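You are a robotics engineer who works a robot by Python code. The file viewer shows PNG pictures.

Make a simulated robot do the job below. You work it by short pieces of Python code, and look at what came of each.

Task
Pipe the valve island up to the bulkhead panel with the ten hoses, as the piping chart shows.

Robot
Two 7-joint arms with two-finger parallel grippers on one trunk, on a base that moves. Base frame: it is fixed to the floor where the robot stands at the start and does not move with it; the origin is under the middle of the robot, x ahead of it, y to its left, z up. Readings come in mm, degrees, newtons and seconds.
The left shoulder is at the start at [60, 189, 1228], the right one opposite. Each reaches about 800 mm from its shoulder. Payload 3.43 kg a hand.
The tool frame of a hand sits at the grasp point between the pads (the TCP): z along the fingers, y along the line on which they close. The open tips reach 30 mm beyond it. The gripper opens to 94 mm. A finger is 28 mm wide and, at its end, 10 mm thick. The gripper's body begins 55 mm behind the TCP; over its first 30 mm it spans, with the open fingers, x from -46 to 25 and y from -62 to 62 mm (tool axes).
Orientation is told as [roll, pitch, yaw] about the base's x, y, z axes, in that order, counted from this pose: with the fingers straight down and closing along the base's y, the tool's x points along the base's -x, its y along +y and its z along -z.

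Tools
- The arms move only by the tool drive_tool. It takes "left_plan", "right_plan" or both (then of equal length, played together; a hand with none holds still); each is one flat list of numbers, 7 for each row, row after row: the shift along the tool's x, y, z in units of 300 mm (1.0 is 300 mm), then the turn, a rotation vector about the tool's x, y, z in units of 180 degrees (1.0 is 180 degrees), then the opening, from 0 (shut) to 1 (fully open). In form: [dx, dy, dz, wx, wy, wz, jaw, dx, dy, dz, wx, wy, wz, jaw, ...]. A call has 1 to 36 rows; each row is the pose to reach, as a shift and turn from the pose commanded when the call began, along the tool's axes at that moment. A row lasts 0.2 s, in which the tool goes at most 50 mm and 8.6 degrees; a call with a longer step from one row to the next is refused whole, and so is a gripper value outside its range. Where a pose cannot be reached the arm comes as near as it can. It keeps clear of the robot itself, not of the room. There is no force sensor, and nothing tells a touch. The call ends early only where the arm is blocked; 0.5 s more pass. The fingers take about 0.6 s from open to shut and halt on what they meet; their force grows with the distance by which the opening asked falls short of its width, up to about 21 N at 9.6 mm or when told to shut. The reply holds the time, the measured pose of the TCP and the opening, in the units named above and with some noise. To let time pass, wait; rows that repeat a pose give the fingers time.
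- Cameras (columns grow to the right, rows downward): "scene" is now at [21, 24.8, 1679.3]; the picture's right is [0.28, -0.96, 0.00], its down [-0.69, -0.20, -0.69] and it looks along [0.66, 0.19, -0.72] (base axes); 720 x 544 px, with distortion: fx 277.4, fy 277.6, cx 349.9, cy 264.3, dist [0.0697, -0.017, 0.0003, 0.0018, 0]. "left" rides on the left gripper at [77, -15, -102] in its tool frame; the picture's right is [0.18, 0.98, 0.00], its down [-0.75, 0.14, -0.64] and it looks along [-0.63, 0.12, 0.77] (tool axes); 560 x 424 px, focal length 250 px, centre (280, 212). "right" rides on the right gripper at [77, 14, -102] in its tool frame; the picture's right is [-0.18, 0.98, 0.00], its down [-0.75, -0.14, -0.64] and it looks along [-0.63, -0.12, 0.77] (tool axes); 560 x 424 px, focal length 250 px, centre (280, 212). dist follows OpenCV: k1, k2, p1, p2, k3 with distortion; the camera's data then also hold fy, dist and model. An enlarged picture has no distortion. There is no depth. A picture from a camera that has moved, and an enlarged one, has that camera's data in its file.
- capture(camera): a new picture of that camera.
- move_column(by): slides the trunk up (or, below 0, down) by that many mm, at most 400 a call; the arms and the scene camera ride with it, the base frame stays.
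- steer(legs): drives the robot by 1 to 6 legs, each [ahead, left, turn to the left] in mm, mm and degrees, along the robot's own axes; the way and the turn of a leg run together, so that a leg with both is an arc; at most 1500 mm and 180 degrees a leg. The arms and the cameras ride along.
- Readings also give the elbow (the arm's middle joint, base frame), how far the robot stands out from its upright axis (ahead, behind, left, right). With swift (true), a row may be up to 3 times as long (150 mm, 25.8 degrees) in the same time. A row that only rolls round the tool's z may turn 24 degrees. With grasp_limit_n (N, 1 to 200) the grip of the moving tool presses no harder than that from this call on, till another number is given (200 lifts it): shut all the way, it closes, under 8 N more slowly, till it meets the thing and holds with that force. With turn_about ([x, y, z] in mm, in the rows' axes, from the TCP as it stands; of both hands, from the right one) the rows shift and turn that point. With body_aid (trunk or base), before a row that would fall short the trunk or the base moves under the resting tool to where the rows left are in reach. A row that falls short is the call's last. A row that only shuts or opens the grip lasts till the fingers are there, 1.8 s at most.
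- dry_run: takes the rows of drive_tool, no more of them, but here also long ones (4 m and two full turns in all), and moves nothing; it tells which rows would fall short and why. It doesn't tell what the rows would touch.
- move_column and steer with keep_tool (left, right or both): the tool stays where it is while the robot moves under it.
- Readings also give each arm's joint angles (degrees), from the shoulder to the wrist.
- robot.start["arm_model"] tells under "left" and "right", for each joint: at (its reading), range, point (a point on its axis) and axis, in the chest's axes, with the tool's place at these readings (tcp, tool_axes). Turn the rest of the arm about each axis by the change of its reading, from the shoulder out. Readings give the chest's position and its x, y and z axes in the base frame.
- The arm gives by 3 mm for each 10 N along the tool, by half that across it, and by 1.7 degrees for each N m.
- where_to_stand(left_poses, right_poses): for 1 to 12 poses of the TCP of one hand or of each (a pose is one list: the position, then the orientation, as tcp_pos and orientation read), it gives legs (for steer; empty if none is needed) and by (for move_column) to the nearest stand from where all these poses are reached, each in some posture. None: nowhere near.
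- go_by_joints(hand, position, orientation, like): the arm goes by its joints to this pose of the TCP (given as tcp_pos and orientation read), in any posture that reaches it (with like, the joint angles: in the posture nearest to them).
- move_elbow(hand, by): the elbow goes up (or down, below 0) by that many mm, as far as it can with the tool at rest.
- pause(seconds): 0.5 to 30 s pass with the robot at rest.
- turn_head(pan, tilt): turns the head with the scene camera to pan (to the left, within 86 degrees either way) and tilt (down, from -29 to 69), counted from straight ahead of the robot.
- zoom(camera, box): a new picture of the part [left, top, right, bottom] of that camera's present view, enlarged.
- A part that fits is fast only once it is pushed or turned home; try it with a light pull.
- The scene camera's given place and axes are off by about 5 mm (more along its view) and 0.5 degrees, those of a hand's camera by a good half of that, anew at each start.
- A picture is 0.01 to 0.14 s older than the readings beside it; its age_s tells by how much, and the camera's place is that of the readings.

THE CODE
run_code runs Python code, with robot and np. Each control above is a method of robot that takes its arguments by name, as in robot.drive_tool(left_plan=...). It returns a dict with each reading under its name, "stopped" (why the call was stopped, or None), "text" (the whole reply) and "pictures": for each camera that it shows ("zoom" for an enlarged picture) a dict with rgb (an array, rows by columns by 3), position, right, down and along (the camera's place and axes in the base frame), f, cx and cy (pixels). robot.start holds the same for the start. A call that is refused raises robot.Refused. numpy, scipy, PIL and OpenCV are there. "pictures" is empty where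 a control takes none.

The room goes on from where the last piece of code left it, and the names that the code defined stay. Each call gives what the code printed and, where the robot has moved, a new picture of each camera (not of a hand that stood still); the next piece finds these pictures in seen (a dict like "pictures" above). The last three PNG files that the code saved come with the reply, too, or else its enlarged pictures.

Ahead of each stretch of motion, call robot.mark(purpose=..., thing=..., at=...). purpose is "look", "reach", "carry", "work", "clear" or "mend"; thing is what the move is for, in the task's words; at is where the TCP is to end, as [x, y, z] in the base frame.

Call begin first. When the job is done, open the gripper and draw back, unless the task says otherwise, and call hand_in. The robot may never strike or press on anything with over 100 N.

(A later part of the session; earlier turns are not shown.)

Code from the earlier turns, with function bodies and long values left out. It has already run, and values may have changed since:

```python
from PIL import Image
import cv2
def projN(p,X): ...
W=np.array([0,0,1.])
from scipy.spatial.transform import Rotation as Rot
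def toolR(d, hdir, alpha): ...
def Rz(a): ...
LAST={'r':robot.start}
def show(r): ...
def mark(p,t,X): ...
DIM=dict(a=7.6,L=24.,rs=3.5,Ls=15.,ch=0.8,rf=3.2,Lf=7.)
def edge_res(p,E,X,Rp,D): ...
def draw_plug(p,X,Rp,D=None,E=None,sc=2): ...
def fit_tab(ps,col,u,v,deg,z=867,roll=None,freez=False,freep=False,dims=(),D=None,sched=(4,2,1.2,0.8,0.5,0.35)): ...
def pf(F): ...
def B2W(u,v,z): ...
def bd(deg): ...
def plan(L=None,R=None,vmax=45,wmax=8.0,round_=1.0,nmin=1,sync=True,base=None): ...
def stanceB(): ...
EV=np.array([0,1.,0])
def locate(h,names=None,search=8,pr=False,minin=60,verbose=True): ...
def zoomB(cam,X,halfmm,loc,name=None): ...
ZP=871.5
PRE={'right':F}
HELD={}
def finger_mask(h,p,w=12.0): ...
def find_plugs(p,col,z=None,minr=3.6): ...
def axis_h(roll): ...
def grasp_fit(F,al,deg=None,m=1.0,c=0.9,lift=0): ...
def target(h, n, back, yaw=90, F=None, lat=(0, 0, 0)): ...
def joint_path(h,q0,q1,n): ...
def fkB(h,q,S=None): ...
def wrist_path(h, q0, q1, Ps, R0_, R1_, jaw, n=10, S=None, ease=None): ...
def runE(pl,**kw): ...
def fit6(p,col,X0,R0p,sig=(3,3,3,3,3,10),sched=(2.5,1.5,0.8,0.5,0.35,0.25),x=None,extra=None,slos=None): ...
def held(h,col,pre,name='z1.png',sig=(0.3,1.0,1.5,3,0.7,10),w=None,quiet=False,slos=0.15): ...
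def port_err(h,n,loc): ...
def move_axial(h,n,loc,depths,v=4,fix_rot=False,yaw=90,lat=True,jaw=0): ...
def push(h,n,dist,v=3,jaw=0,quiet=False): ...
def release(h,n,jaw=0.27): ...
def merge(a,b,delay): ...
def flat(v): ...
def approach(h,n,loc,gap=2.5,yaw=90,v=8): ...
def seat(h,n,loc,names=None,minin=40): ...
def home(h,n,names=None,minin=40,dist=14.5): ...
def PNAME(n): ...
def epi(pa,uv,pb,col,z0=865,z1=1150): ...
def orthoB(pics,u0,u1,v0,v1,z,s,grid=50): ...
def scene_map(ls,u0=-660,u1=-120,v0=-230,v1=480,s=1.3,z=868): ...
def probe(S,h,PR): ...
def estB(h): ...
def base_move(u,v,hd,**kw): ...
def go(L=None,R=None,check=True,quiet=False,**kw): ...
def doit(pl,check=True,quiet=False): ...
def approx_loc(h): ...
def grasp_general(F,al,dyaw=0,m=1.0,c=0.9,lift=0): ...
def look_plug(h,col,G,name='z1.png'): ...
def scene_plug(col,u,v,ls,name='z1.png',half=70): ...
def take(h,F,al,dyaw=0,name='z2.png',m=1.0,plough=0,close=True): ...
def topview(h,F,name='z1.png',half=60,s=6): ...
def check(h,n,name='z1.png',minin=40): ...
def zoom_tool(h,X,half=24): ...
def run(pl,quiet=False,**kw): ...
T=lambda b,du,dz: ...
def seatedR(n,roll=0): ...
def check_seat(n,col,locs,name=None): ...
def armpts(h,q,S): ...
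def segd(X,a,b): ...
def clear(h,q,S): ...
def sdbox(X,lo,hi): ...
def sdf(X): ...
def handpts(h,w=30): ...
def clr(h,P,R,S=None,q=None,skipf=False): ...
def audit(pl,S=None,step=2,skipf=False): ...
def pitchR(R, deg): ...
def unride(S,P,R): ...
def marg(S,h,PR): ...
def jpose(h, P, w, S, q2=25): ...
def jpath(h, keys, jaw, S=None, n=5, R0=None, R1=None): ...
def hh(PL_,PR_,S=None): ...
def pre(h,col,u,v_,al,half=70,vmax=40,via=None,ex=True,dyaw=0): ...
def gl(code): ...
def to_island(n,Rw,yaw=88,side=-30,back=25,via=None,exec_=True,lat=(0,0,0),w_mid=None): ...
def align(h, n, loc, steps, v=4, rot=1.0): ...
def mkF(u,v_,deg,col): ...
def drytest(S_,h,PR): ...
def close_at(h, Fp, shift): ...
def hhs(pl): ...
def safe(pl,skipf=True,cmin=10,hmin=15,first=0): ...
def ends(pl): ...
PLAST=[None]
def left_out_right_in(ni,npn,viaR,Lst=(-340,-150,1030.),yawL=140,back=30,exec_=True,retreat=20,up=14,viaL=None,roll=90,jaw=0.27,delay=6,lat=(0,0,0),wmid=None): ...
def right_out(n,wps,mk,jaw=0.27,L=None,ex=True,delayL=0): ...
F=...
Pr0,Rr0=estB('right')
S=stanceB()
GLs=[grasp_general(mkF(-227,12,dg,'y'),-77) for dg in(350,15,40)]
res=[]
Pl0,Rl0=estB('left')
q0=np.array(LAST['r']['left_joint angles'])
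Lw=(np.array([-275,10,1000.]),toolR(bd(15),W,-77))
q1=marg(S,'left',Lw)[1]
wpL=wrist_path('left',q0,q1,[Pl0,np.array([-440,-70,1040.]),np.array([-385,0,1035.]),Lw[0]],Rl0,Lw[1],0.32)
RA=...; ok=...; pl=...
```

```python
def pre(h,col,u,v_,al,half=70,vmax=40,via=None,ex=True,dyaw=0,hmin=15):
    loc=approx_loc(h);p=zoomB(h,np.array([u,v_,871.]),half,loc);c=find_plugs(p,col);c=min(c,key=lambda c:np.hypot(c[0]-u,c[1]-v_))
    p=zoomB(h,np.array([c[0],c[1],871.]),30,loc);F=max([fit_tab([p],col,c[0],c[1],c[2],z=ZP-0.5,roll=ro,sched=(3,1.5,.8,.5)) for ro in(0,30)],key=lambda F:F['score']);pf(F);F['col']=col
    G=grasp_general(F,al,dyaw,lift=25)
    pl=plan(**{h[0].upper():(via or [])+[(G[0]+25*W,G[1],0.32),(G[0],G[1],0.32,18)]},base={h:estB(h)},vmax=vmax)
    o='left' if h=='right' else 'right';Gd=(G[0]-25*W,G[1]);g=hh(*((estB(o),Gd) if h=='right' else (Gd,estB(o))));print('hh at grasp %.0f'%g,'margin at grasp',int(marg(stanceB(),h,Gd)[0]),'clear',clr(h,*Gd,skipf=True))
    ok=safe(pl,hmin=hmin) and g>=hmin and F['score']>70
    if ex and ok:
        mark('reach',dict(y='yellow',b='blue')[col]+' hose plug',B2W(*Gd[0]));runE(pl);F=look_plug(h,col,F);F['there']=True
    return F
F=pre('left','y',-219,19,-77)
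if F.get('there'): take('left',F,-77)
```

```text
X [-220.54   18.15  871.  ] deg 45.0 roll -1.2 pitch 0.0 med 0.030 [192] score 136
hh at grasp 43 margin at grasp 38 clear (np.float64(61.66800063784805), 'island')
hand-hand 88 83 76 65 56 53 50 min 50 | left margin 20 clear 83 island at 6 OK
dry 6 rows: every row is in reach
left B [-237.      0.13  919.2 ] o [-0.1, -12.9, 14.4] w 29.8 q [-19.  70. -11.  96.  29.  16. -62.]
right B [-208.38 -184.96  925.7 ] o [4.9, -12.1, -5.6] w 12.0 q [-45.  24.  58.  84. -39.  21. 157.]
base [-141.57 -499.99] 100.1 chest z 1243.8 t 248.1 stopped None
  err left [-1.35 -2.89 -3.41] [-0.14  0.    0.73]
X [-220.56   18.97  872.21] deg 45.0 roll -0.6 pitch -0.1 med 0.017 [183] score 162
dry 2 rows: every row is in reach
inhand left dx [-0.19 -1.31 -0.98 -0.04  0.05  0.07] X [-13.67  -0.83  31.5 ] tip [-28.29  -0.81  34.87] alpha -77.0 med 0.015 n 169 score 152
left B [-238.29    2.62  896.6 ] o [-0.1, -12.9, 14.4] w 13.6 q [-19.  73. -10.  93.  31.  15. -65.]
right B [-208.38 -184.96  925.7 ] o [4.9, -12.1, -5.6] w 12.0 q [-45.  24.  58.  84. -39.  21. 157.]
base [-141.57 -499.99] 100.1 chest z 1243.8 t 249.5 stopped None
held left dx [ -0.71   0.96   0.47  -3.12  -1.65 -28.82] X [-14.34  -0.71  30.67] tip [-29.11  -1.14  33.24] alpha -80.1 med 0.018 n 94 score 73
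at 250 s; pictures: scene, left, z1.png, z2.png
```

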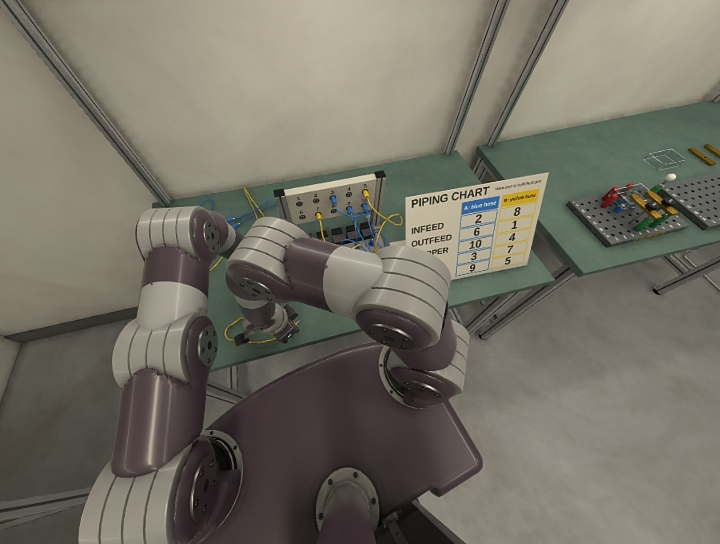

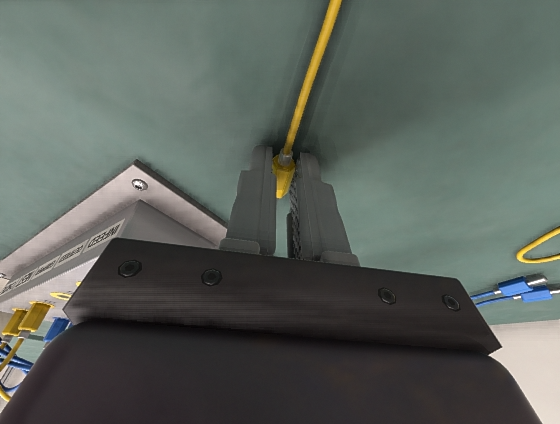

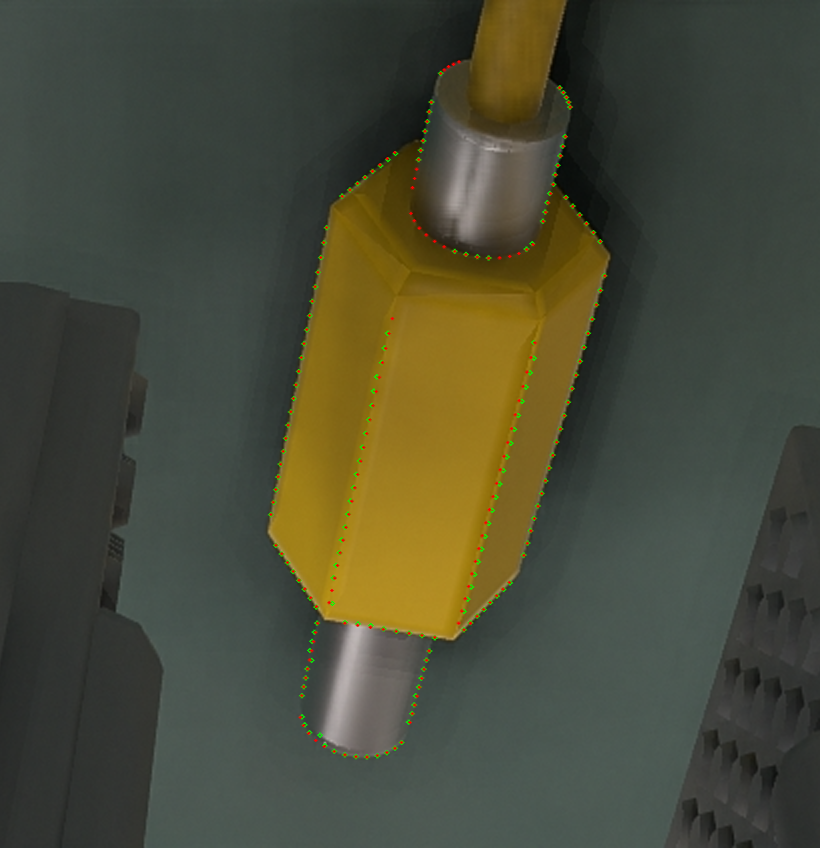

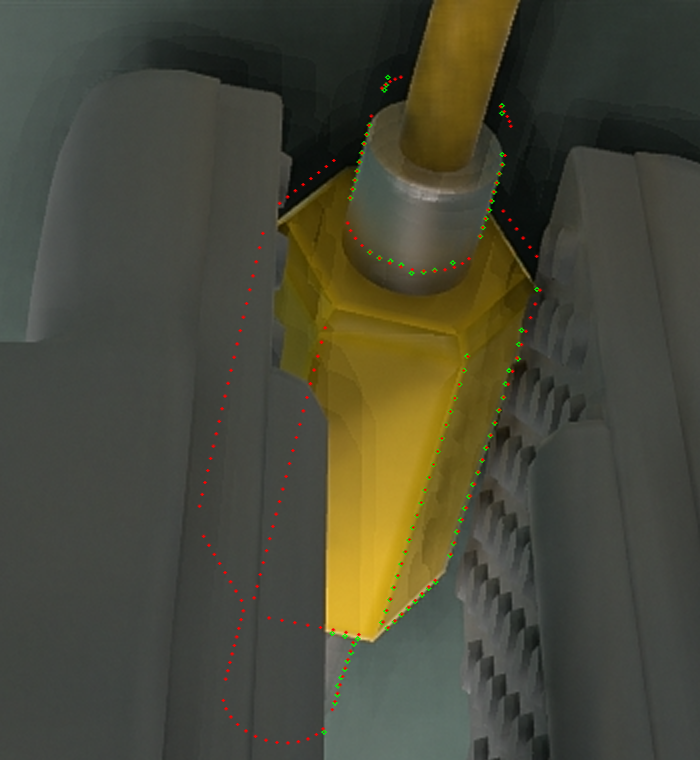

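```python
def held(h,col,pre,name='z1.png',sig=(0.3,1.0,1.5,3,0.7,10),w=None,quiet=False,slos=0.15):
    w=w or LAST['r'][h+'_width']
    X0=pre['X'].copy();X0[1]=0;d=pre['R'][:,2].copy();d[1]=0;d/=np.linalg.norm(d)
    e1=np.array([0,1.,0]);R0p=np.column_stack([e1,np.cross(d,e1),d])@Rz(30)
    p=zoom_tool(h,X0-6*d);p['mask']=finger_mask(h,p,w)
    rolls=[0] if w<12.5 else [-30,-15,15]
    Fs=[fit6(p,col,X0,R0p,sig[:5]+(100,),sched=sc,x=[0,a,0,b,0,ro],slos=slos) for ro in rolls for a,b,sc in[(a,b,(1.5,0.85,0.85,0.5,0.35,0.25)) for a,b in((0,0),(1,0),(-1,0),(0,4),(0,-4))]+[(a,b,(0.7,0.5,0.5,0.35,0.25)) for a,b in((0,0),(0.6,0),(-0.6,0),(0,2),(0,-2))]]
    F=max(Fs,key=lambda F:F['score'])
    d=F['R'][:,2];F['tip']=F['X']+15*d;F['al']=np.degrees(np.arctan2(d[0],d[2]));F['col']=col
    if not quiet: print('held',h,'dx',F['x'],'X',F['X'],'tip',F['tip'],'alpha %.1f'%F['al'],'med %.3f n %d score %.0f'%(F['med'],F['n'],F['score']),'corner margin %.2f'%((F['X']-np.array([-14,0,30.]))@d))
    if name:
        im=draw_plug(p,F['X'],F['R'],None,F['E'][0]);Image.fromarray(im[:760,200:900]).save(name)
    return F
HELD['left']=held('left','y',PRE['left'])
```

```text
held left dx [ -0.69   0.76   0.9   -3.85  -1.8  -28.87] X [-14.73  -0.69  30.96] tip [-29.53  -1.16  33.35] alpha -80.9 med 0.024 n 94 score 75 corner margin 0.89
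at 250 s; pictures: z1.png
```

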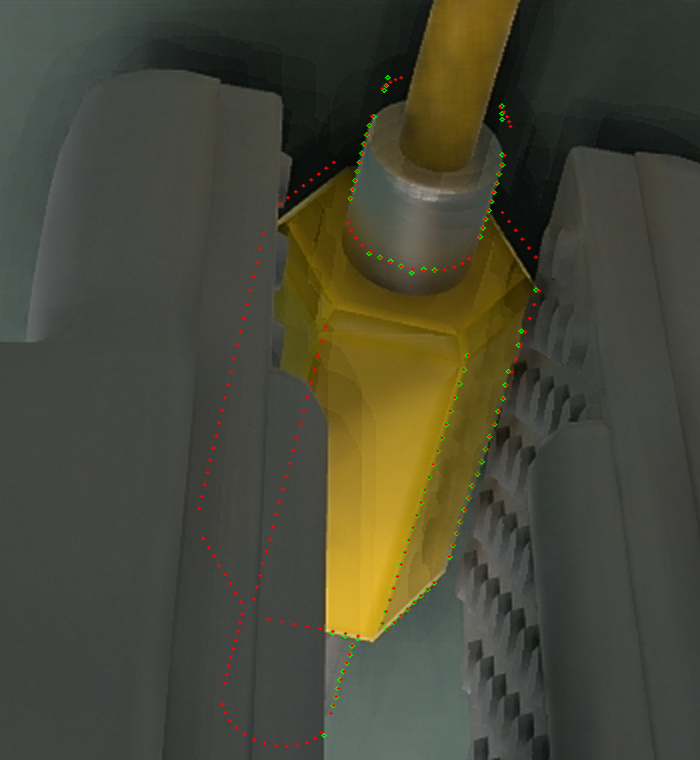

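```python
HELD['left']=dict(PRE['left']);HELD['left']['X']=PRE['left']['X']*np.array([1,0,1]);HELD['left']['tip']=HELD['left']['X']+15*HELD['left']['R'][:,2]
Pl0,Rl0=estB('left');Pr0,Rr0=estB('right');q0=np.array(LAST['r']['left_joint angles']);qr0=np.array(LAST['r']['right_joint angles']);S=stanceB()
Pi,Ri=target('left','B3',27,yaw=92);Pa=Pi+np.array([-18,-10,45])
m_,q1=marg(S,'left',(Pa,Ri));print(q1)
Rw=(np.array([90,92,1192.]),toolR(bd(58),W,-76));qr1=marg(S,'right',Rw)[1];print(qr1)
wpR=[(Pr0+np.array([12,0,35]),Rr0,0,22)]+jpath('right',[(Pr0+np.array([12,0,35]),qr0[4:],qr0[1]),((-70,-110,1075),(-25,25,110),15),((10,-10,1165),(-15,35,70),15),(Rw[0],qr1[4:],qr1[1])],0,R0=Rr0,R1=Rw[1],n=3)
wpR=[(P,R,0,17) for P,R,*_ in wpR]
for midA,wA,midB,wB in ((((-262,-10,1010),(15,18,20),(-200,-60,1035),(0,-15,115))),((-262,-10,1010),(10,15,30),(-200,-60,1035),(-10,-20,115)),((-262,-10,1010),(10,15,30),(-200,-60,1035),(10,-20,115))):
    wpL=[(Pl0+np.array([-3,0,30]),Rl0,0,18)]+jpath('left',[(Pl0+np.array([-3,0,30]),q0[4:],q0[1]),(midA,wA,45),(midB,wB,35),(Pa,q1[4:],q1[1])],0,R0=Rl0,R1=Ri,n=4)+[(Pi+np.array([-4,-3,10]),Ri,0,20),(Pi,Ri,0,12)]
    pl=plan(L=wpL,R=wpR,base={h:estB(h) for h in('left','right')},vmax=35,wmax=8.4,sync=False)
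    ok=safe(pl,hmin=25)
    if ok: break
print(ends(pl));audit(pl,step=3)
```

```text
[-64.06  44.    67.01  41.11  64.98 -63.02 154.15]
[ 13.63  41.   -14.43  92.57  -8.81  48.83  33.58]
hand-hand 43 45 36 26 26 30 23 20 18 21 30 47 65 89 122 161 192 min 18 | left margin 15 clear 61 table at 33 | right margin 6 clear 112 table at 0 UNSAFE
hand-hand 43 45 36 25 23 28 26 20 16 19 31 50 69 93 124 161 192 min 16 | left margin 15 clear 61 table at 33 | right margin 6 clear 112 table at 0 UNSAFE
hand-hand 43 45 35 24 22 27 28 26 25 27 35 48 66 89 122 161 192 min 22 | left margin 15 clear 61 table at 33 | right margin 6 clear 112 table at 0 UNSAFE
[189. 189. 189. 185. 181. 177. 176. 175. 176. 179. 183. 185. 184. 183. 181. 178. 176. 176. 177. 179. 181. 178. 175. 174. 172. 172. 173. 176. 181. 188. 198.
 215. 224. 232.]
left 0:m38/t2 3:m36/t43 6:m37/t68 9:m38/t94 12:m43/t112 15:m47/i117 18:m42/i108 21:m41/i96 24:m43/i72 27:m31/i66 30:m17/i67 33:m15/i26
right 0:m24/t32 3:m28/t74 6:m32/t104 9:m32/i126 12:m30/i139 15:m28/i157 18:m25/p160 21:m23/p139 24:m19/p113 27:m13/p86 30:m8/p70 33:m6/p69
hand-hand min 23 at 7
at 250 s; pictures: none, as the robot has not moved
```

```python
wpR=[(Pr0+np.array([30,-3,30]),Rr0,0,24)]+jpath('right',[(Pr0+np.array([30,-3,30]),qr0[4:],qr0[1]),((-40,-125,1060),(-25,25,110),15),((25,-20,1160),(-15,35,70),15),(Rw[0],qr1[4:],qr1[1])],0,R0=Rr0,R1=Rw[1],n=3)
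wpR=[(P,R,0,24 if i<4 else 14) for i,(P,R,*_) in enumerate(wpR)]
for midA,wA,midB,wB in ((((-262,-10,1010),(15,18,20),(-200,-60,1035),(0,-15,115))),((-262,-10,1010),(10,15,30),(-200,-60,1035),(-10,-20,115)),((-262,-10,1010),(10,15,30),(-200,-60,1035),(10,-20,115))):
    wpL=[(Pl0+np.array([-3,0,30]),Rl0,0,18)]+jpath('left',[(Pl0+np.array([-3,0,30]),q0[4:],q0[1]),(midA,wA,45),(midB,wB,35),(Pa,q1[4:],q1[1])],0,R0=Rl0,R1=Ri,n=4)+[(Pi+np.array([-4,-3,10]),Ri,0,20),(Pi,Ri,0,12)]
    pl=plan(L=wpL,R=wpR,base={h:estB(h) for h in('left','right')},vmax=35,wmax=8.4,sync=False)
    ok=safe(pl,hmin=28)
    if ok: break
print(ends(pl));audit(pl,step=3)
```

```text
hand-hand 43 55 51 61 62 68 56 48 48 51 57 64 75 96 126 162 192 min 43 | left margin 15 clear 61 table at 33 | right margin 6 clear 112 table at 0 OK
dry 33 rows: left hand would fall short: row 25, 26, 27, 28, 29, 30, 31, 32, 33 (row 25: joint 3, 5 at its end (1 is at the shoulder); short by 11.0 mm and 191.0 degrees; another posture of the arm reaches the last pose; with body_aid the robot looks for a place from which the rows are in reach)
hand-hand 43 54 49 58 62 69 59 50 48 52 57 66 78 99 128 163 192 min 43 | left margin 15 clear 61 table at 33 | right margin 6 clear 112 table at 0 OK
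dry 33 rows: left hand would fall short: row 25, 26, 27, 28, 29, 30, 31, 32, 33 (row 25: joint 3, 5 at its end (1 is at the shoulder); short by 11.0 mm and 191.0 degrees; another posture of the arm reaches the last pose; with body_aid the robot looks for a place from which the rows are in reach)
hand-hand 43 54 49 59 61 68 61 55 54 57 64 67 76 96 126 162 192 min 43 | left margin 15 clear 61 table at 33 | right margin 6 clear 112 table at 0 OK
dry 33 rows: left hand would fall short: row 25, 26, 27, 28, 29, 30, 31, 32, 33 (row 25: joint 5 at its end (1 is at the shoulder); short by 12.0 mm and 191.0 degrees; another posture of the arm reaches the last pose; with body_aid the robot looks for a place from which the rows are in reach)
[189. 193. 195. 195. 196. 199. 204. 211. 220. 231. 238. 238. 233. 228. 224. 221. 218. 217. 216. 216. 216. 210. 202. 195. 190. 186. 184. 185. 188. 192. 200.
 215. 224. 232.]
left 0:m38/t2 3:m36/t43 6:m37/t68 9:m38/t94 12:m43/t112 15:m47/i117 18:m42/i108 21:m41/i96 24:m43/i72 27:m31/i66 30:m17/i67 33:m15/i26
right 0:m24/t32 3:m28/t77 6:m33/t117 9:m29/i137 12:m27/i151 15:m25/p162 18:m23/p156 21:m21/p133 24:m16/p106 27:m12/p83 30:m7/p70 33:m6/p69
hand-hand min 49 at 0
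at 250 s; pictures: scene
```

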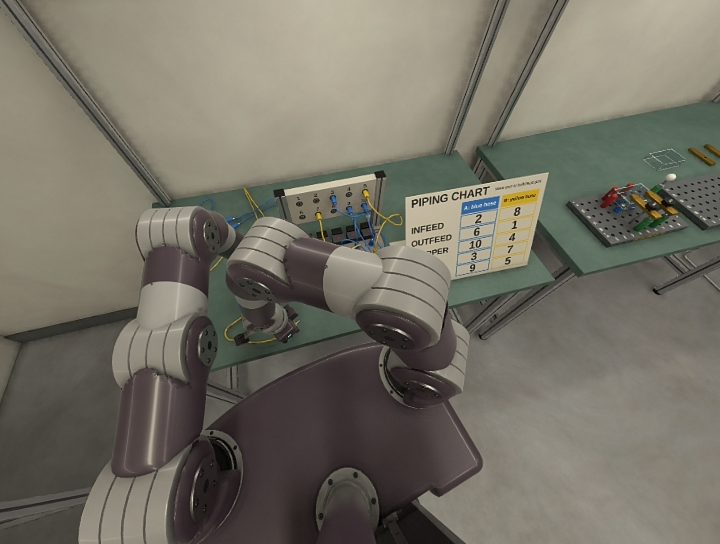

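```python
P1_=Pl0+np.array([-3,0,30])
variants=[[((-262,-10,1000),(5,28,30),45),((-235,-40,1030),(0,22,105),35),((-170,-55,1030),(0,-25,120),35)],
[((-262,-10,1000),(5,28,30),45),((-235,-40,1030),(-5,22,105),35),((-170,-55,1030),(-5,-25,120),35)],
[((-255,-5,990),(0,15,-35),45),((-245,-20,1020),(0,-25,-20),40),((-170,-55,1030),(25,-40,90),35)],
[((-262,-10,1000),(5,28,30),45),((-235,-40,1030),(5,22,105),35),((-170,-55,1030),(5,-25,120),35)]]
for vs in variants:
    wpL=[(P1_,Rl0,0,18)]+jpath('left',[(P1_,q0[4:],q0[1])]+vs+[(Pa,q1[4:],q1[1])],0,R0=Rl0,R1=Ri,n=4)+[(Pi+np.array([-4,-3,10]),Ri,0,20),(Pi,Ri,0,12)]
    pl=plan(L=wpL,R=wpR,base={h:estB(h) for h in('left','right')},vmax=35,wmax=8.4,sync=False)
    ok=safe(pl,hmin=28)
    if ok: break
print(ends(pl));audit(pl,step=3)
```

```text
hand-hand 43 54 64 70 65 65 74 70 81 104 146 182 min 43 | left margin 15 clear 61 table at 35 | right margin 6 clear 112 table at 0 OK
dry 35 rows: left hand would fall short: row 27 (row 27: joint 3, 5 at its end (1 is at the shoulder); short by 11.0 mm and 191.0 degrees; another posture of the arm reaches the last pose; with body_aid the robot looks for a place from which the rows are in reach)
hand-hand 43 54 64 70 64 63 66 70 81 105 147 182 min 43 | left margin 15 clear 61 table at 35 | right margin 6 clear 112 table at 0 OK
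dry 35 rows: left hand would fall short: row 27, 28, 29, 30, 31, 32, 33, 34, 35 (row 27: joint 3, 5 at its end (1 is at the shoulder); short by 10.0 mm and 191.0 degrees; another posture of the arm reaches the last pose; with body_aid the robot looks for a place from which the rows are in reach)
hand-hand 43 52 32 41 47 55 74 89 96 114 149 182 min 28 | left margin 15 clear 61 table at 35 | right margin 6 clear 112 table at 0 OK
dry 35 rows: left hand would fall short: row 28, 29, 30, 31, 32, 33, 34, 35 (row 28: joint 5 at its end (1 is at the shoulder); short by 8.0 mm and 185.0 degrees; another posture of the arm reaches the last pose; with body_aid the robot looks for a place from which the rows are in reach)
hand-hand 43 54 64 69 66 68 81 72 81 103 145 182 min 43 | left margin 15 clear 61 table at 35 | right margin 6 clear 112 table at 0 OK
dry 35 rows: left hand would fall short: row 27 (row 27: joint 5 at its end (1 is at the shoulder); short by 10.0 mm and 193.0 degrees; another posture of the arm reaches the last pose; with body_aid the robot looks for a place from which the rows are in reach)
[189. 193. 195. 195. 195. 198. 203. 211. 220. 231. 238. 238. 236. 235. 234. 235. 236. 238. 241. 240. 233. 223. 215. 209. 204. 201. 199. 199. 199. 202. 207.
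 213. 210. 215. 224. 232.]
left 0:m38/t2 3:m34/t42 6:m31/t66 9:m29/t91 12:m29/t108 15:m31/i118 18:m33/i125 21:m44/i98 24:m44/i78 27:m38/i67 30:m25/i67 33:m16/i56 35:m15/i26
right 0:m24/t32 3:m28/t77 6:m33/t117 9:m29/i137 12:m27/i151 15:m25/p162 18:m23/p156 21:m21/p133 24:m16/p106 27:m12/p83 30:m7/p70 33:m6/p69 35:m6/p69
hand-hand min 49 at 0
at 250 s; pictures: scene
```

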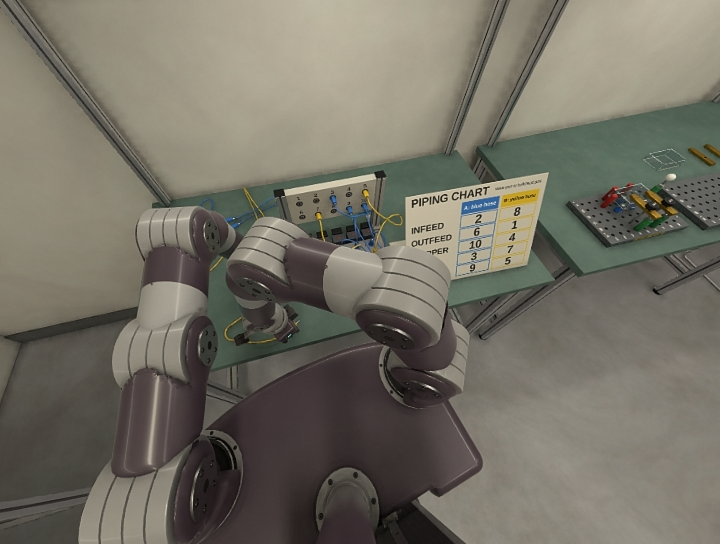

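```python
def rows_of(seq):
    P0,R0_=seq[0][:2];o=[];prev=np.zeros(3)
    for P,R,j in seq[1:]:
        w=Rot.from_matrix(R0_.T@R).as_rotvec()/np.pi;n=np.linalg.norm(w)
        if n>0.3:
            w2=w*(n-2)/n
            if np.linalg.norm(w2-prev)<np.linalg.norm(w-prev): w=w2
        prev=w;o+=list(R0_.T@(P-P0)/300)+list(w)+[float(np.clip(j,0,1))]
    return [float(x) for x in o]
for vs in [[((-262,-10,1010),(10,15,30),45),((-200,-60,1035),(0,-20,115),35)]]+variants:
    wpL=[(P1_,Rl0,0,18)]+jpath('left',[(P1_,q0[4:],q0[1])]+vs+[(Pa,q1[4:],q1[1])],0,R0=Rl0,R1=Ri,n=4)+[(Pi+np.array([-4,-3,10]),Ri,0,20),(Pi,Ri,0,12)]
    pl=plan(L=wpL,R=wpR,base={h:estB(h) for h in('left','right')},vmax=35,wmax=8.4,sync=False)
    try: ok=safe(pl,hmin=28)
    except robot.Refused as e: print('refused',e);ok=False
    if ok: break
print(np.round(np.abs(np.array(rows_of(pl['left'])).reshape(-1,7)[:,3:6]).max(0),2))
```

```text
hand-hand 43 54 49 59 62 69 60 53 51 54 60 66 77 97 127 163 192 min 43 | left margin 15 clear 61 table at 33 | right margin 6 clear 112 table at 0 OK
dry 33 rows: every row is in reach
[0.6  0.35 0.96]
at 250 s; pictures: scene
```

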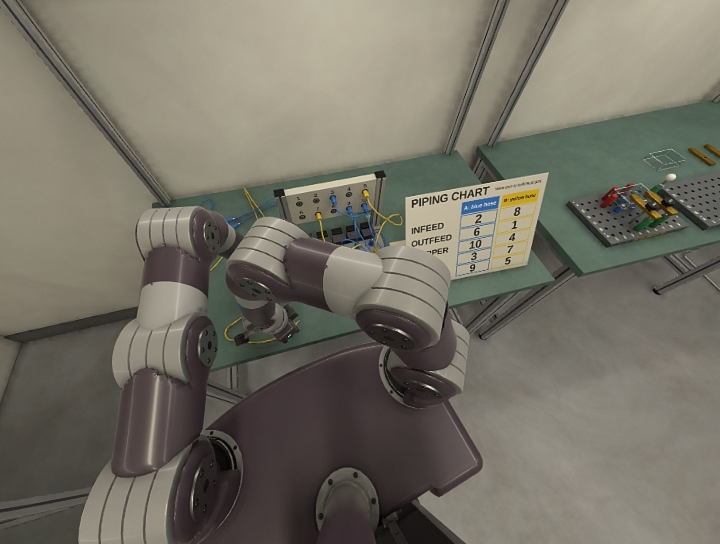

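```python
mark('carry','yellow hose to '+PNAME('B3'),B2W(*Pi))
try: runE(pl)
except robot.Refused as e: print('refused',e);raise
ll=check('left','B3');HELD['right']=held('right','y',PRE['right'],name=None)
ls=locate('scene',minin=40,verbose=False)
if ls['C'] is not None: pB=zoomB('scene',np.array([20,10,990.]),140,ls,'z2.png')
```

```text
left B [  1.48 -25.71 956.1 ] o [-1.1, 76.8, -119.8] w 12.0 q [-65.  74.  16.  72.  62. -68. 164.]
right B [  90.53   93.67 1189.4 ] o [0.5, -14.3, 27.1] w 12.0 q [14. 29.  7. 81. -8. 49. 32.]
base [-141.57 -499.99] 100.1 chest z 1240.2 t 257.2 stopped None
  err left [ 0.49  1.89 -1.31] [-0.21  0.18  0.67]
  err right [ 0.53  1.67 -2.6 ] [0.51 0.25 0.62]
held left dx [-0.62  0.02  0.16 -2.92 -0.44 15.26] X [-13.83  -0.62  31.52] tip [-28.6   -0.73  34.14] alpha -79.9 med 0.054 n 71 score 47 corner margin 0.11
left ['A1', 'B1', 'A2', 'B2', 'P8', 'A4', 'P9', 'B5'] rms 0.006 TCP [  1.69 -27.75 957.18] | -reading [ 0.21 -2.04  1.08] [ 0.16 -0.1  -0.76] | -camgiven [ 1.4  -3.    1.41] [-0.11 -0.07 -0.55]
port B3 tip lateral [-0.02 -0.98  0.  ] depth -11.62 tilt [-2.98  0.48  0.  ]
held right dx [ 0.07  0.22  0.3  -3.42 -0.19 -0.23] X [-15.4    0.07  27.4 ] tip [-30.3    0.02  29.15] alpha -83.3 med 0.025 n 73 score 55 corner margin 1.08
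at 257 s; pictures: scene, right, left, z1.png, z2.png
```

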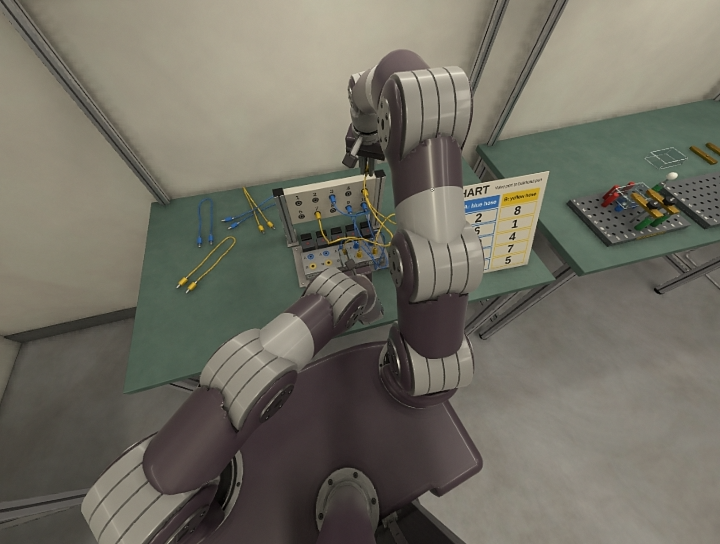

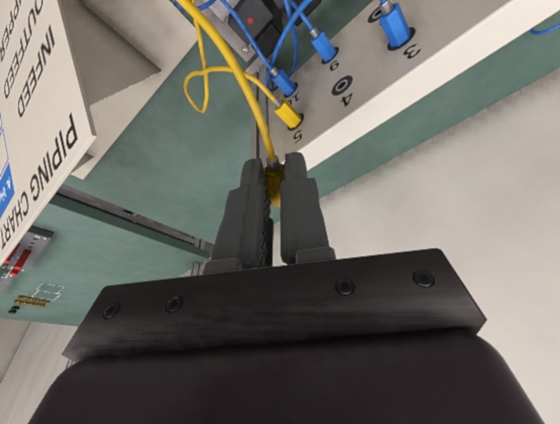

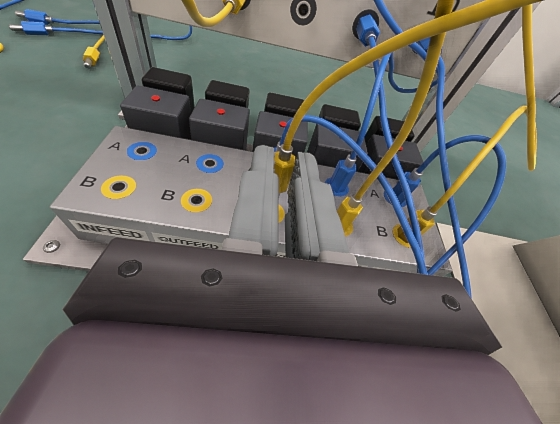

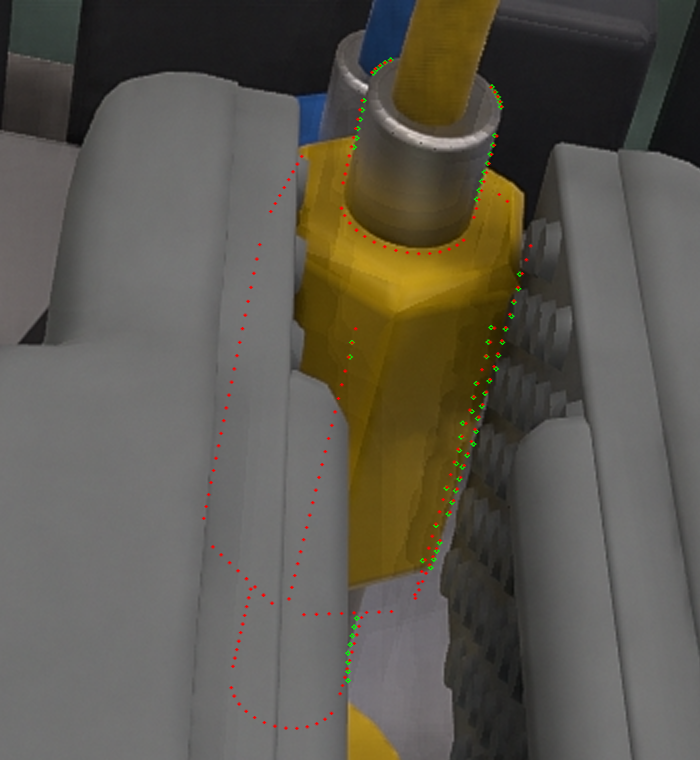

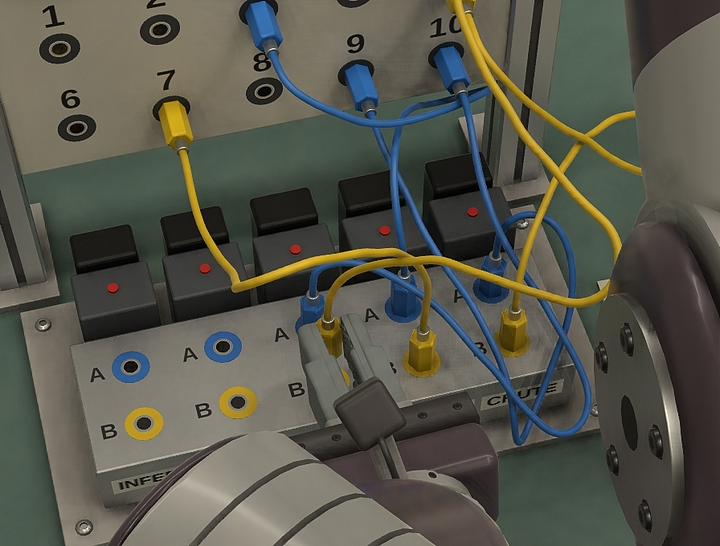

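```python
def refit(h,col,pre,name='z1.png',ro_s=(0,),show_n=6):
    w=LAST['r'][h+'_width'];X0=pre['X'].copy();X0[1]=0;d=pre['R'][:,2].copy();d[1]=0;d/=np.linalg.norm(d)
    e1=np.array([0,1.,0]);R0p=np.column_stack([e1,np.cross(d,e1),d])@Rz(30)
    p=zoom_tool(h,X0-6*d);p['mask']=finger_mask(h,p,w)
    Fs=[fit6(p,col,X0,R0p,(0.3,3,3,6,0.7,6),sched=(0.85,0.85,0.5,0.35,0.25),x=[0,a,c_,b,0,ro],slos=1.5) for ro in ro_s for a in(-3,-2,-1,0,1,2) for b in(-8,-4,0,4) for c_ in(0,)]
    Fs.sort(key=lambda F:-F['score'])
    for F in Fs[:show_n]: print(np.round(F['x'],2),np.round(F['X'],2),'n',F['n'],'score %.0f med %.3f'%(F['score'],F['med']))
    F=Fs[0];d=F['R'][:,2];F['tip']=F['X']+15*d;F['al']=np.degrees(np.arctan2(d[0],d[2]));F['col']=col;print('tip',F['tip'],F['al'],'corner margin %.2f'%((F['X']-np.array([-14,0,30.]))@d))
    Image.fromarray(draw_plug(p,F['X'],F['R'],None,F['E'][0])[:800,200:900]).save(name);return F
Fn=refit('left','y',PRE['left'])
```

```text
[-0.2  -3.97  1.84  0.61 -0.19  1.29] [-14.58  -0.2   35.79] n 82 score 71 med 0.020
[-0.2  -3.98  1.85  0.61 -0.19  1.3 ] [-14.58  -0.2   35.79] n 82 score 71 med 0.021
[-0.2  -3.98  1.85  0.61 -0.19  1.3 ] [-14.58  -0.2   35.79] n 82 score 71 med 0.021
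[-0.2  -3.98  1.85  0.61 -0.19  1.3 ] [-14.58  -0.2   35.79] n 82 score 71 med 0.021
[-0.2  -3.98  1.85  0.61 -0.19  1.3 ] [-14.58  -0.2   35.79] n 82 score 71 med 0.021
[-0.2  -3.98  1.85  0.61 -0.19  1.29] [-14.58  -0.2   35.79] n 82 score 71 med 0.021
tip [-29.16  -0.25  39.32] -76.39690002875155 corner margin 1.92
at 257 s; pictures: z1.png
```

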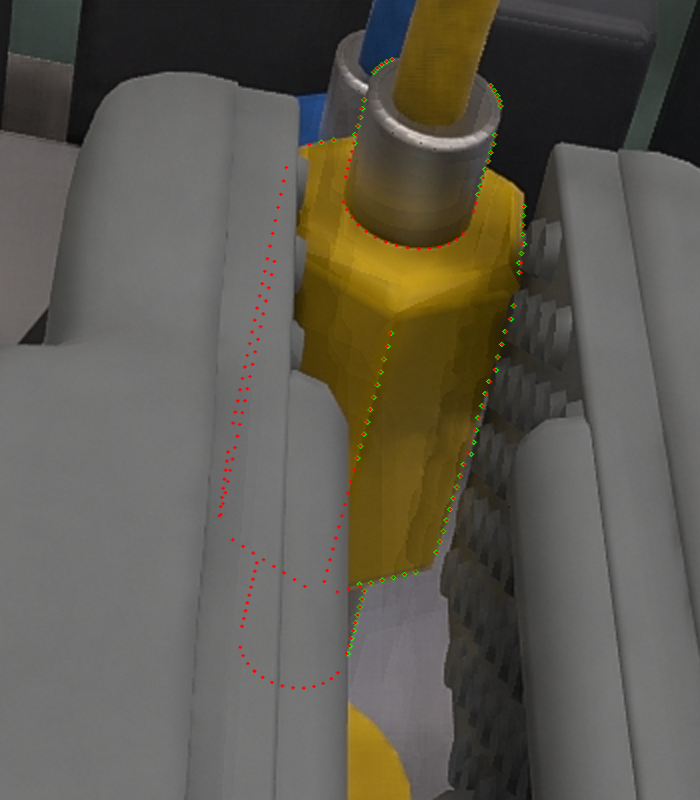

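```python
p=Fn['p'];los=Fn['X']-12*Fn['R'][:,2]-p['position'];los/=np.linalg.norm(los)
for t in(-3,-2,-1.5,-1,-0.5,0,0.5,1,2):
    F=fit6(p,'y',Fn['X']+t*los,Fn['R'],(0.3,3,3,6,0.7,6),sched=(0.5,0.35,0.25,0.25),slos=0.005)
    E=F['E'][0];e=edge_res(p,E,F['X'],F['R'],DIM);d=F['R'][:,2]
    print(t,np.round(F['X'],2),'tip',np.round(F['X']+15*d,2),'al %.1f n %d score %.1f med %.3f rms %.3f'%(np.degrees(np.arctan2(d[0],d[2])),F['n'],F['score'],F['med'],np.sqrt(np.mean(np.minimum(e**2,0.01)))))
ps=zoomB('scene',ll['P']+ll['Rt']@(Fn['X']-20*Fn['R'][:,2]),25,ls)
Xw=ll['P']+ll['Rt']@Fn['X'];Rw_=ll['Rt']@Fn['R']
x,y,_=projN(ps,np.array([Xw-31*Rw_[:,2]]));cx,cy=int(x[0]),int(y[0])
ims=[]
for t in(0,-2.6):
    im=draw_plug(ps,Xw+t*ll['Rt']@los,Rw_,None,None,1) if False else ps['rgb'].copy()
    im=cv2.resize(im[cy-40:cy+60,cx-50:cx+50],None,fx=6,fy=6,interpolation=cv2.INTER_CUBIC)
    a=np.linspace(0,2*np.pi,24);ring=Xw+t*ll['Rt']@los-31*Rw_[:,2]+3.5*(np.cos(a)[:,None]*Rw_[:,0]+np.sin(a)[:,None]*Rw_[:,1])
    x,y,_=projN(ps,ring)
    for xx,yy in zip(x,y): cv2.circle(im,(int((xx-cx+50.5)*6),int((yy-cy+40.5)*6)),1,(255,0,0),-1)
    ims.append(im)
Image.fromarray(np.hstack(ims)).save('z2.png')
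```

```text
-3 [-12.83  -0.66  33.37] tip [-27.28  -0.71  37.42] al -74.4 n 81 score 51.7 med 0.043 rms 0.065
-2 [-13.38  -0.43  34.19] tip [-27.87  -0.43  38.09] al -74.9 n 82 score 57.4 med 0.040 rms 0.060
-1.5 [-13.68  -0.37  34.59] tip [-28.19  -0.39  38.41] al -75.2 n 83 score 61.1 med 0.037 rms 0.057
-1 [-13.99  -0.33  34.98] tip [-28.52  -0.36  38.71] al -75.6 n 82 score 65.3 med 0.032 rms 0.050
-0.5 [-14.28  -0.27  35.39] tip [-28.84  -0.31  39.01] al -76.0 n 82 score 68.1 med 0.027 rms 0.045
0 [-14.58  -0.2   35.79] tip [-29.16  -0.25  39.31] al -76.4 n 82 score 69.8 med 0.019 rms 0.042
0.5 [-14.87  -0.14  36.19] tip [-29.48  -0.2   39.62] al -76.8 n 82 score 71.6 med 0.016 rms 0.039
1 [-15.17  -0.08  36.59] tip [-29.8   -0.14  39.92] al -77.2 n 82 score 71.1 med 0.016 rms 0.040
2 [-15.77   0.04  37.39] tip [-30.44  -0.04  40.51] al -78.0 n 84 score 69.4 med 0.023 rms 0.046
at 257 s; pictures: z2.png
```

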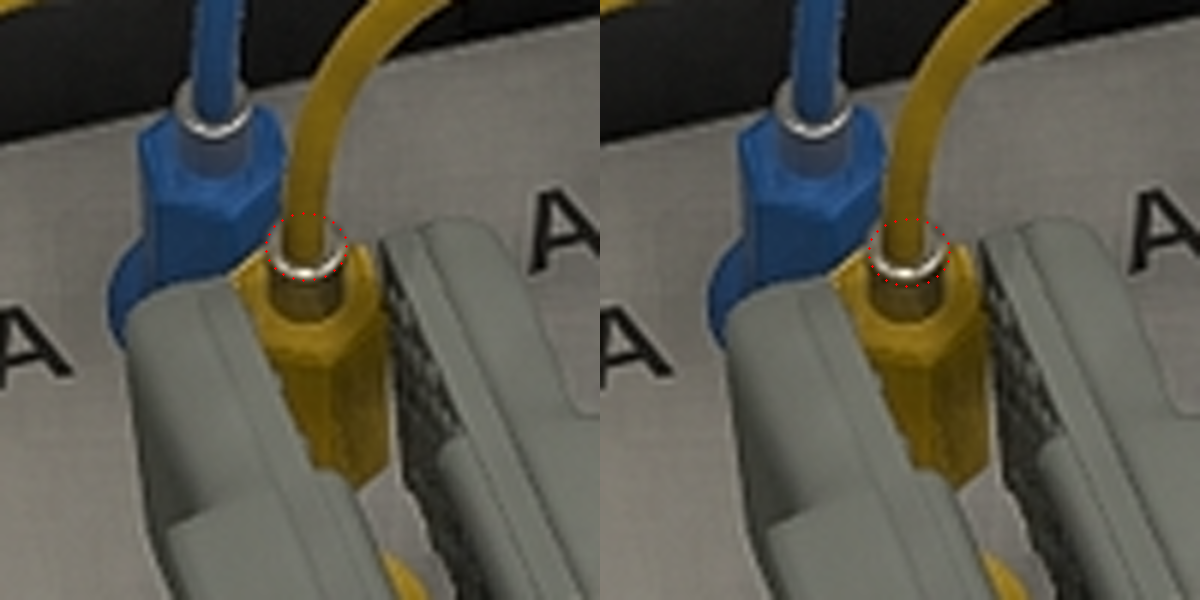

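```python
PRE['left']=Fn;HELD['left']=Fn;port_err('left','B3',ll)
pl=align('left','B3',ll,[(-3,0)],v=5,rot=0.5)
if safe(pl):
    mark('work','hose plug into port '+PNAME('B3'),B2W(*(pl['left'][-1][0]-17*W)));runE(pl,quiet=True)
    ll=check('left','B3')
```

```text
port B3 tip lateral [0.29 3.95 0.  ] depth -9.91 tilt [ 0.55  0.35 -0.  ]
hand-hand 201 204 208 min 201 | left margin 14 clear 54 table at 2 OK
dry 2 rows: every row is in reach
held left dx [-0.24 -0.06  0.03  0.02 -0.28  1.  ] X [-14.6   -0.24  35.85] tip [-29.17  -0.31  39.39] alpha -76.4 med 0.025 n 78 score 63 corner margin 1.96
left ['A1', 'B1', 'A2', 'B2', 'B3', 'A4', 'B4', 'P9', 'A5', 'B5'] rms 0.014 TCP [  0.47 -31.87 950.59] | -reading [ 0.26 -3.05  1.29] [ 0.26 -0.08 -0.76] | -camgiven [ 0.99 -2.18  1.52] [ 0.04 -0.01 -0.51]
port B3 tip lateral [-0.76 -0.24  0.  ] depth -3.17 tilt [ 0.37  0.06 -0.  ]
at 258 s; pictures: scene, left, z1.png
```

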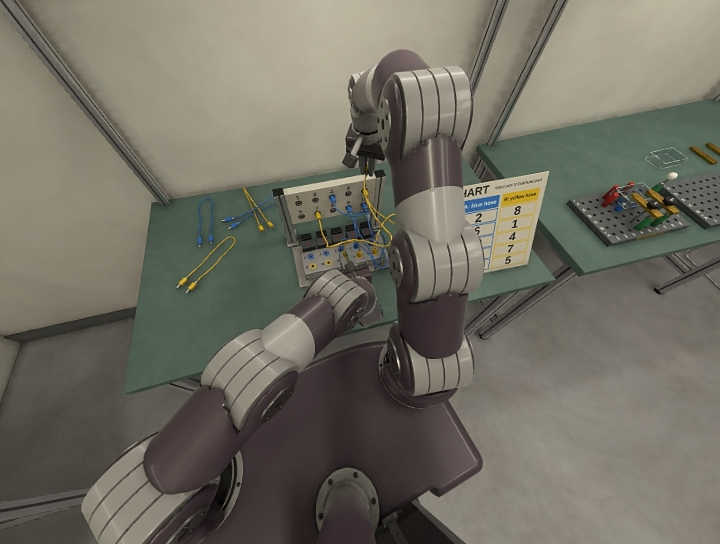

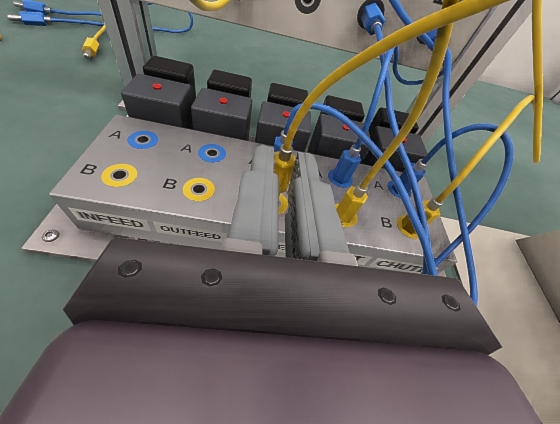

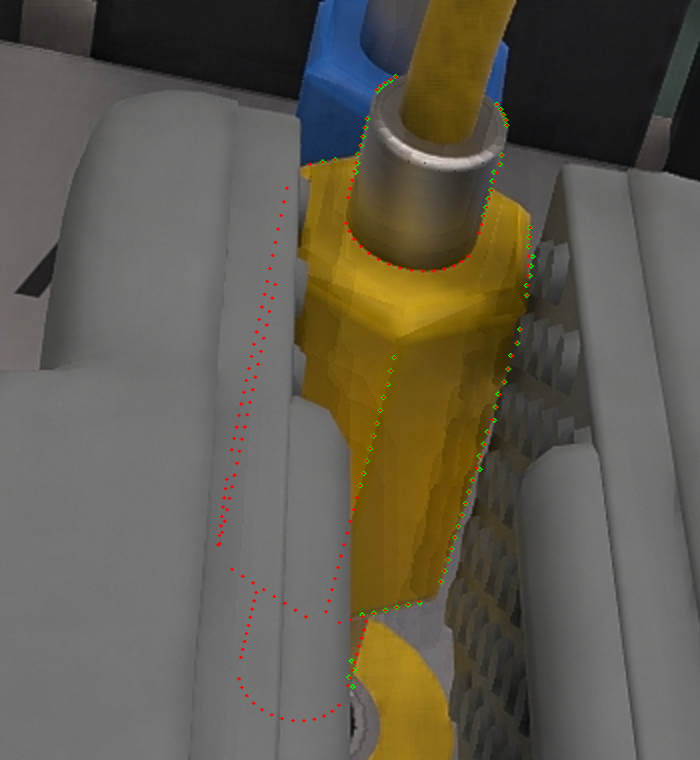

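```python
def seat(h,n,loc,names=None,minin=40):
    mark('work','hose plug into port '+PNAME(n),B2W(*(loc['P']+(17*EV if n[0]=='P' else -17*W))))
    runE(move_axial(h,n,loc,[-1.5,7],v=3.5),quiet=True)
    l=check(h,n,minin=minin)
    if l['C'] is None: return l,False
    el,dep=port_err(h,n,l)
    if dep<4 or HELD[h]['med']>0.05: print('NOT ENTERED or poor fit');return l,False
    return home(h,n,names,minin)
def home(h,n,names=None,minin=40,dist=14.5):
    push(h,n,dist,v=4,quiet=True);l=check(h,n,minin=minin)
    if l['C'] is None: return l,False
    el,dep=port_err(h,n,l)
    if dep<14.1 or HELD[h]['med']>0.05: print('NOT HOME or poor fit');return l,False
    push(h,n,-9.5,v=5,quiet=True);l=check(h,n,minin=minin)
    if l['C'] is None: return l,False
    el,dep2=port_err(h,n,l);show(LAST['r'])
    return l,dep2>dep-0.6
ll,ok=seat('left','B3',ll);print(ok)
```

```text
held left dx [-0.24 -0.17 -0.07  0.59 -0.22  0.9 ] X [-14.47  -0.24  35.94] tip [-29.01  -0.3   39.62] alpha -75.8 med 0.014 n 75 score 67 corner margin 1.91
left ['A1', 'B1', 'A2', 'B2', 'A4', 'B4', 'A5', 'B5'] rms 0.007 TCP [  1.27 -31.82 941.42] | -reading [ 1.04 -1.83  1.32] [ 0.03 -0.09 -0.57] | -camgiven [ 1.07 -4.24  2.72] [ 0.04 -0.03 -0.49]
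port B3 tip lateral [-0.02  0.31  0.  ] depth 5.69 tilt [ 1.32  0.02 -0.  ]
port B3 tip lateral [-0.02  0.31  0.  ] depth 5.69 tilt [ 1.32  0.02 -0.  ]
held left dx [-0.33 -0.08  0.01 -0.1  -0.55  0.97] X [-14.57  -0.33  35.87] tip [-29.15  -0.47  39.37] alpha -76.5 med 0.008 n 62 score 54 corner margin 1.92
left ['A1', 'B1', 'A2', 'B2', 'A4', 'B4', 'A5', 'B5'] rms 0.008 TCP [  1.33 -31.84 931.95] | -reading [ 1.77 -2.74  1.95] [ 0.11 -0.07 -0.78] | -camgiven [ 0.94 -2.64  1.  ] [ 0.01 -0.02 -0.46]
port B3 tip lateral [-0.07  0.52  0.  ] depth 14.80 tilt [ 1.41  0.15 -0.  ]
port B3 tip lateral [-0.07  0.52  0.  ] depth 14.80 tilt [ 1.41  0.15 -0.  ]
held left dx [-0.33 -0.19 -0.1   0.47 -0.49  0.59] X [-14.44  -0.33  35.95] tip [-28.99  -0.46  39.6 ] alpha -75.9 med 0.012 n 62 score 55 corner margin 1.87
left ['A1', 'B1', 'A2', 'B2', 'A3', 'A4', 'B4', 'A5', 'B5'] rms 0.007 TCP [  1.2  -31.67 932.5 ] | -reading [ 1.44 -2.45  0.9 ] [ 0.34 -0.07 -0.52] | -camgiven [ 1.93 -2.54  1.71] [ 0.31 -0.19 -0.46]
port B3 tip lateral [-0.16  0.25  0.  ] depth 14.74 tilt [ 0.91  0.28 -0.  ]
port B3 tip lateral [-0.16  0.25  0.  ] depth 14.74 tilt [ 0.91  0.28 -0.  ]
left B [ -0.24 -29.22 931.6 ] o [0.7, 76.5, -118.3] w 12.0 q [-65.  78.  16.  69.  62. -68. 165.]
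right B [  90.04   94.66 1189.8 ] o [0.5, -14.2, 27.0] w 12.0 q [14. 30.  7. 81. -8. 49. 32.]
base [-141.57 -499.99] 100.1 chest z 1240.5 t 260.8 stopped None
True
at 261 s; pictures: scene, left, z1.png
```

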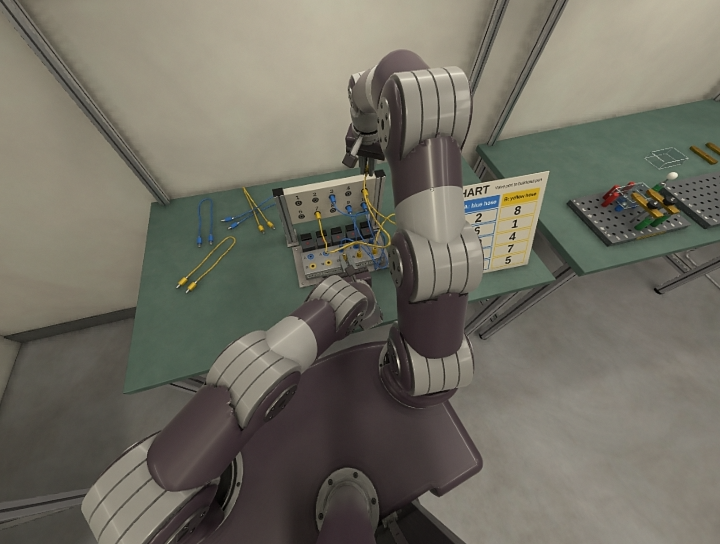

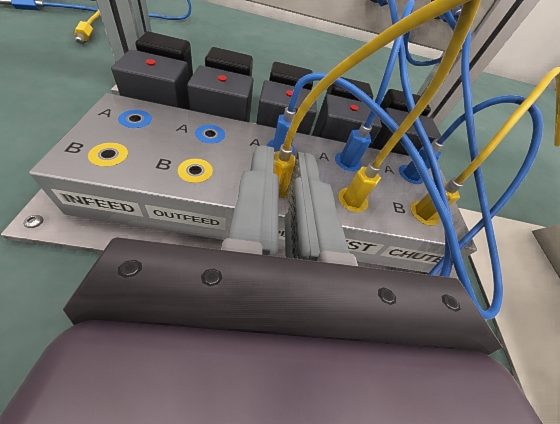

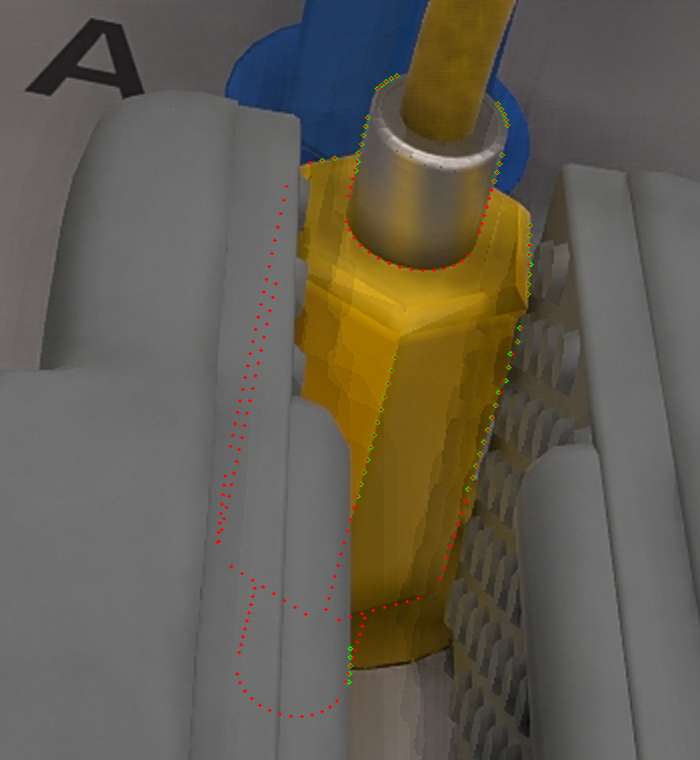

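```python
for wm in (None,(0,-25,150),(-12,-25,150),(10,-25,140)):
    ok=left_out_right_in('B3','P4',viaR=[((28,-25,70),-18),((5,-14,18),0)],Lst=(-520,-170,1040.),yawL=268,delay=4,exec_=False,wmid=wm)
    if safe(PLAST[0],cmin=3): break
audit(PLAST[0]);print(wm,marg(stanceB(),'left',PLAST[0]['left'][-1][:2]))
```

```text
held right dx [ 0.08  0.22  0.31 -3.42 -0.1  -0.26] X [-15.4    0.08  27.4 ] tip [-30.3    0.06  29.15] alpha -83.3 med 0.031 n 75 score 55 corner margin 1.09
[  52.12   92.45 1079.25] (np.float64(14.008909327005625), array([12.11, 50.  , -7.87, 90.19,  0.37, 40.99, -2.38]))
hand-hand 224 222 215 197 181 157 151 165 195 226 251 276 305 335 362 378 401 min 151 | left margin 12 clear 36 table at 0 | right margin 5 clear 41 panel at 10 OK
dry 16 rows: every row is in reach
hand-hand 224 222 215 197 181 157 151 165 195 226 251 276 305 335 362 378 401 min 151 | left margin 12 clear 36 table at 0 | right margin 5 clear 41 panel at 10 OK
dry 16 rows: every row is in reach
left 0:m14/i1 2:m14/i19 4:m23/i47 6:m25/i74 8:m26/i101 10:m32/t125 12:m13/t133 14:m12/t139 16:m14/t143
right 0:m5/p69 2:m5/p69 4:m5/p69 6:m7/p50 8:m12/p45 10:m14/p31 12:m14/p31 14:m14/p31 16:m14/p31
hand-hand min 152 at 6
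None (np.float64(14.101231188102133), array([ 17.56,  35.  ,  10.72, 104.9 ,  -9.18,  40.18, 157.9 ]))
at 261 s; pictures: scene, 2241_zoom.png
```

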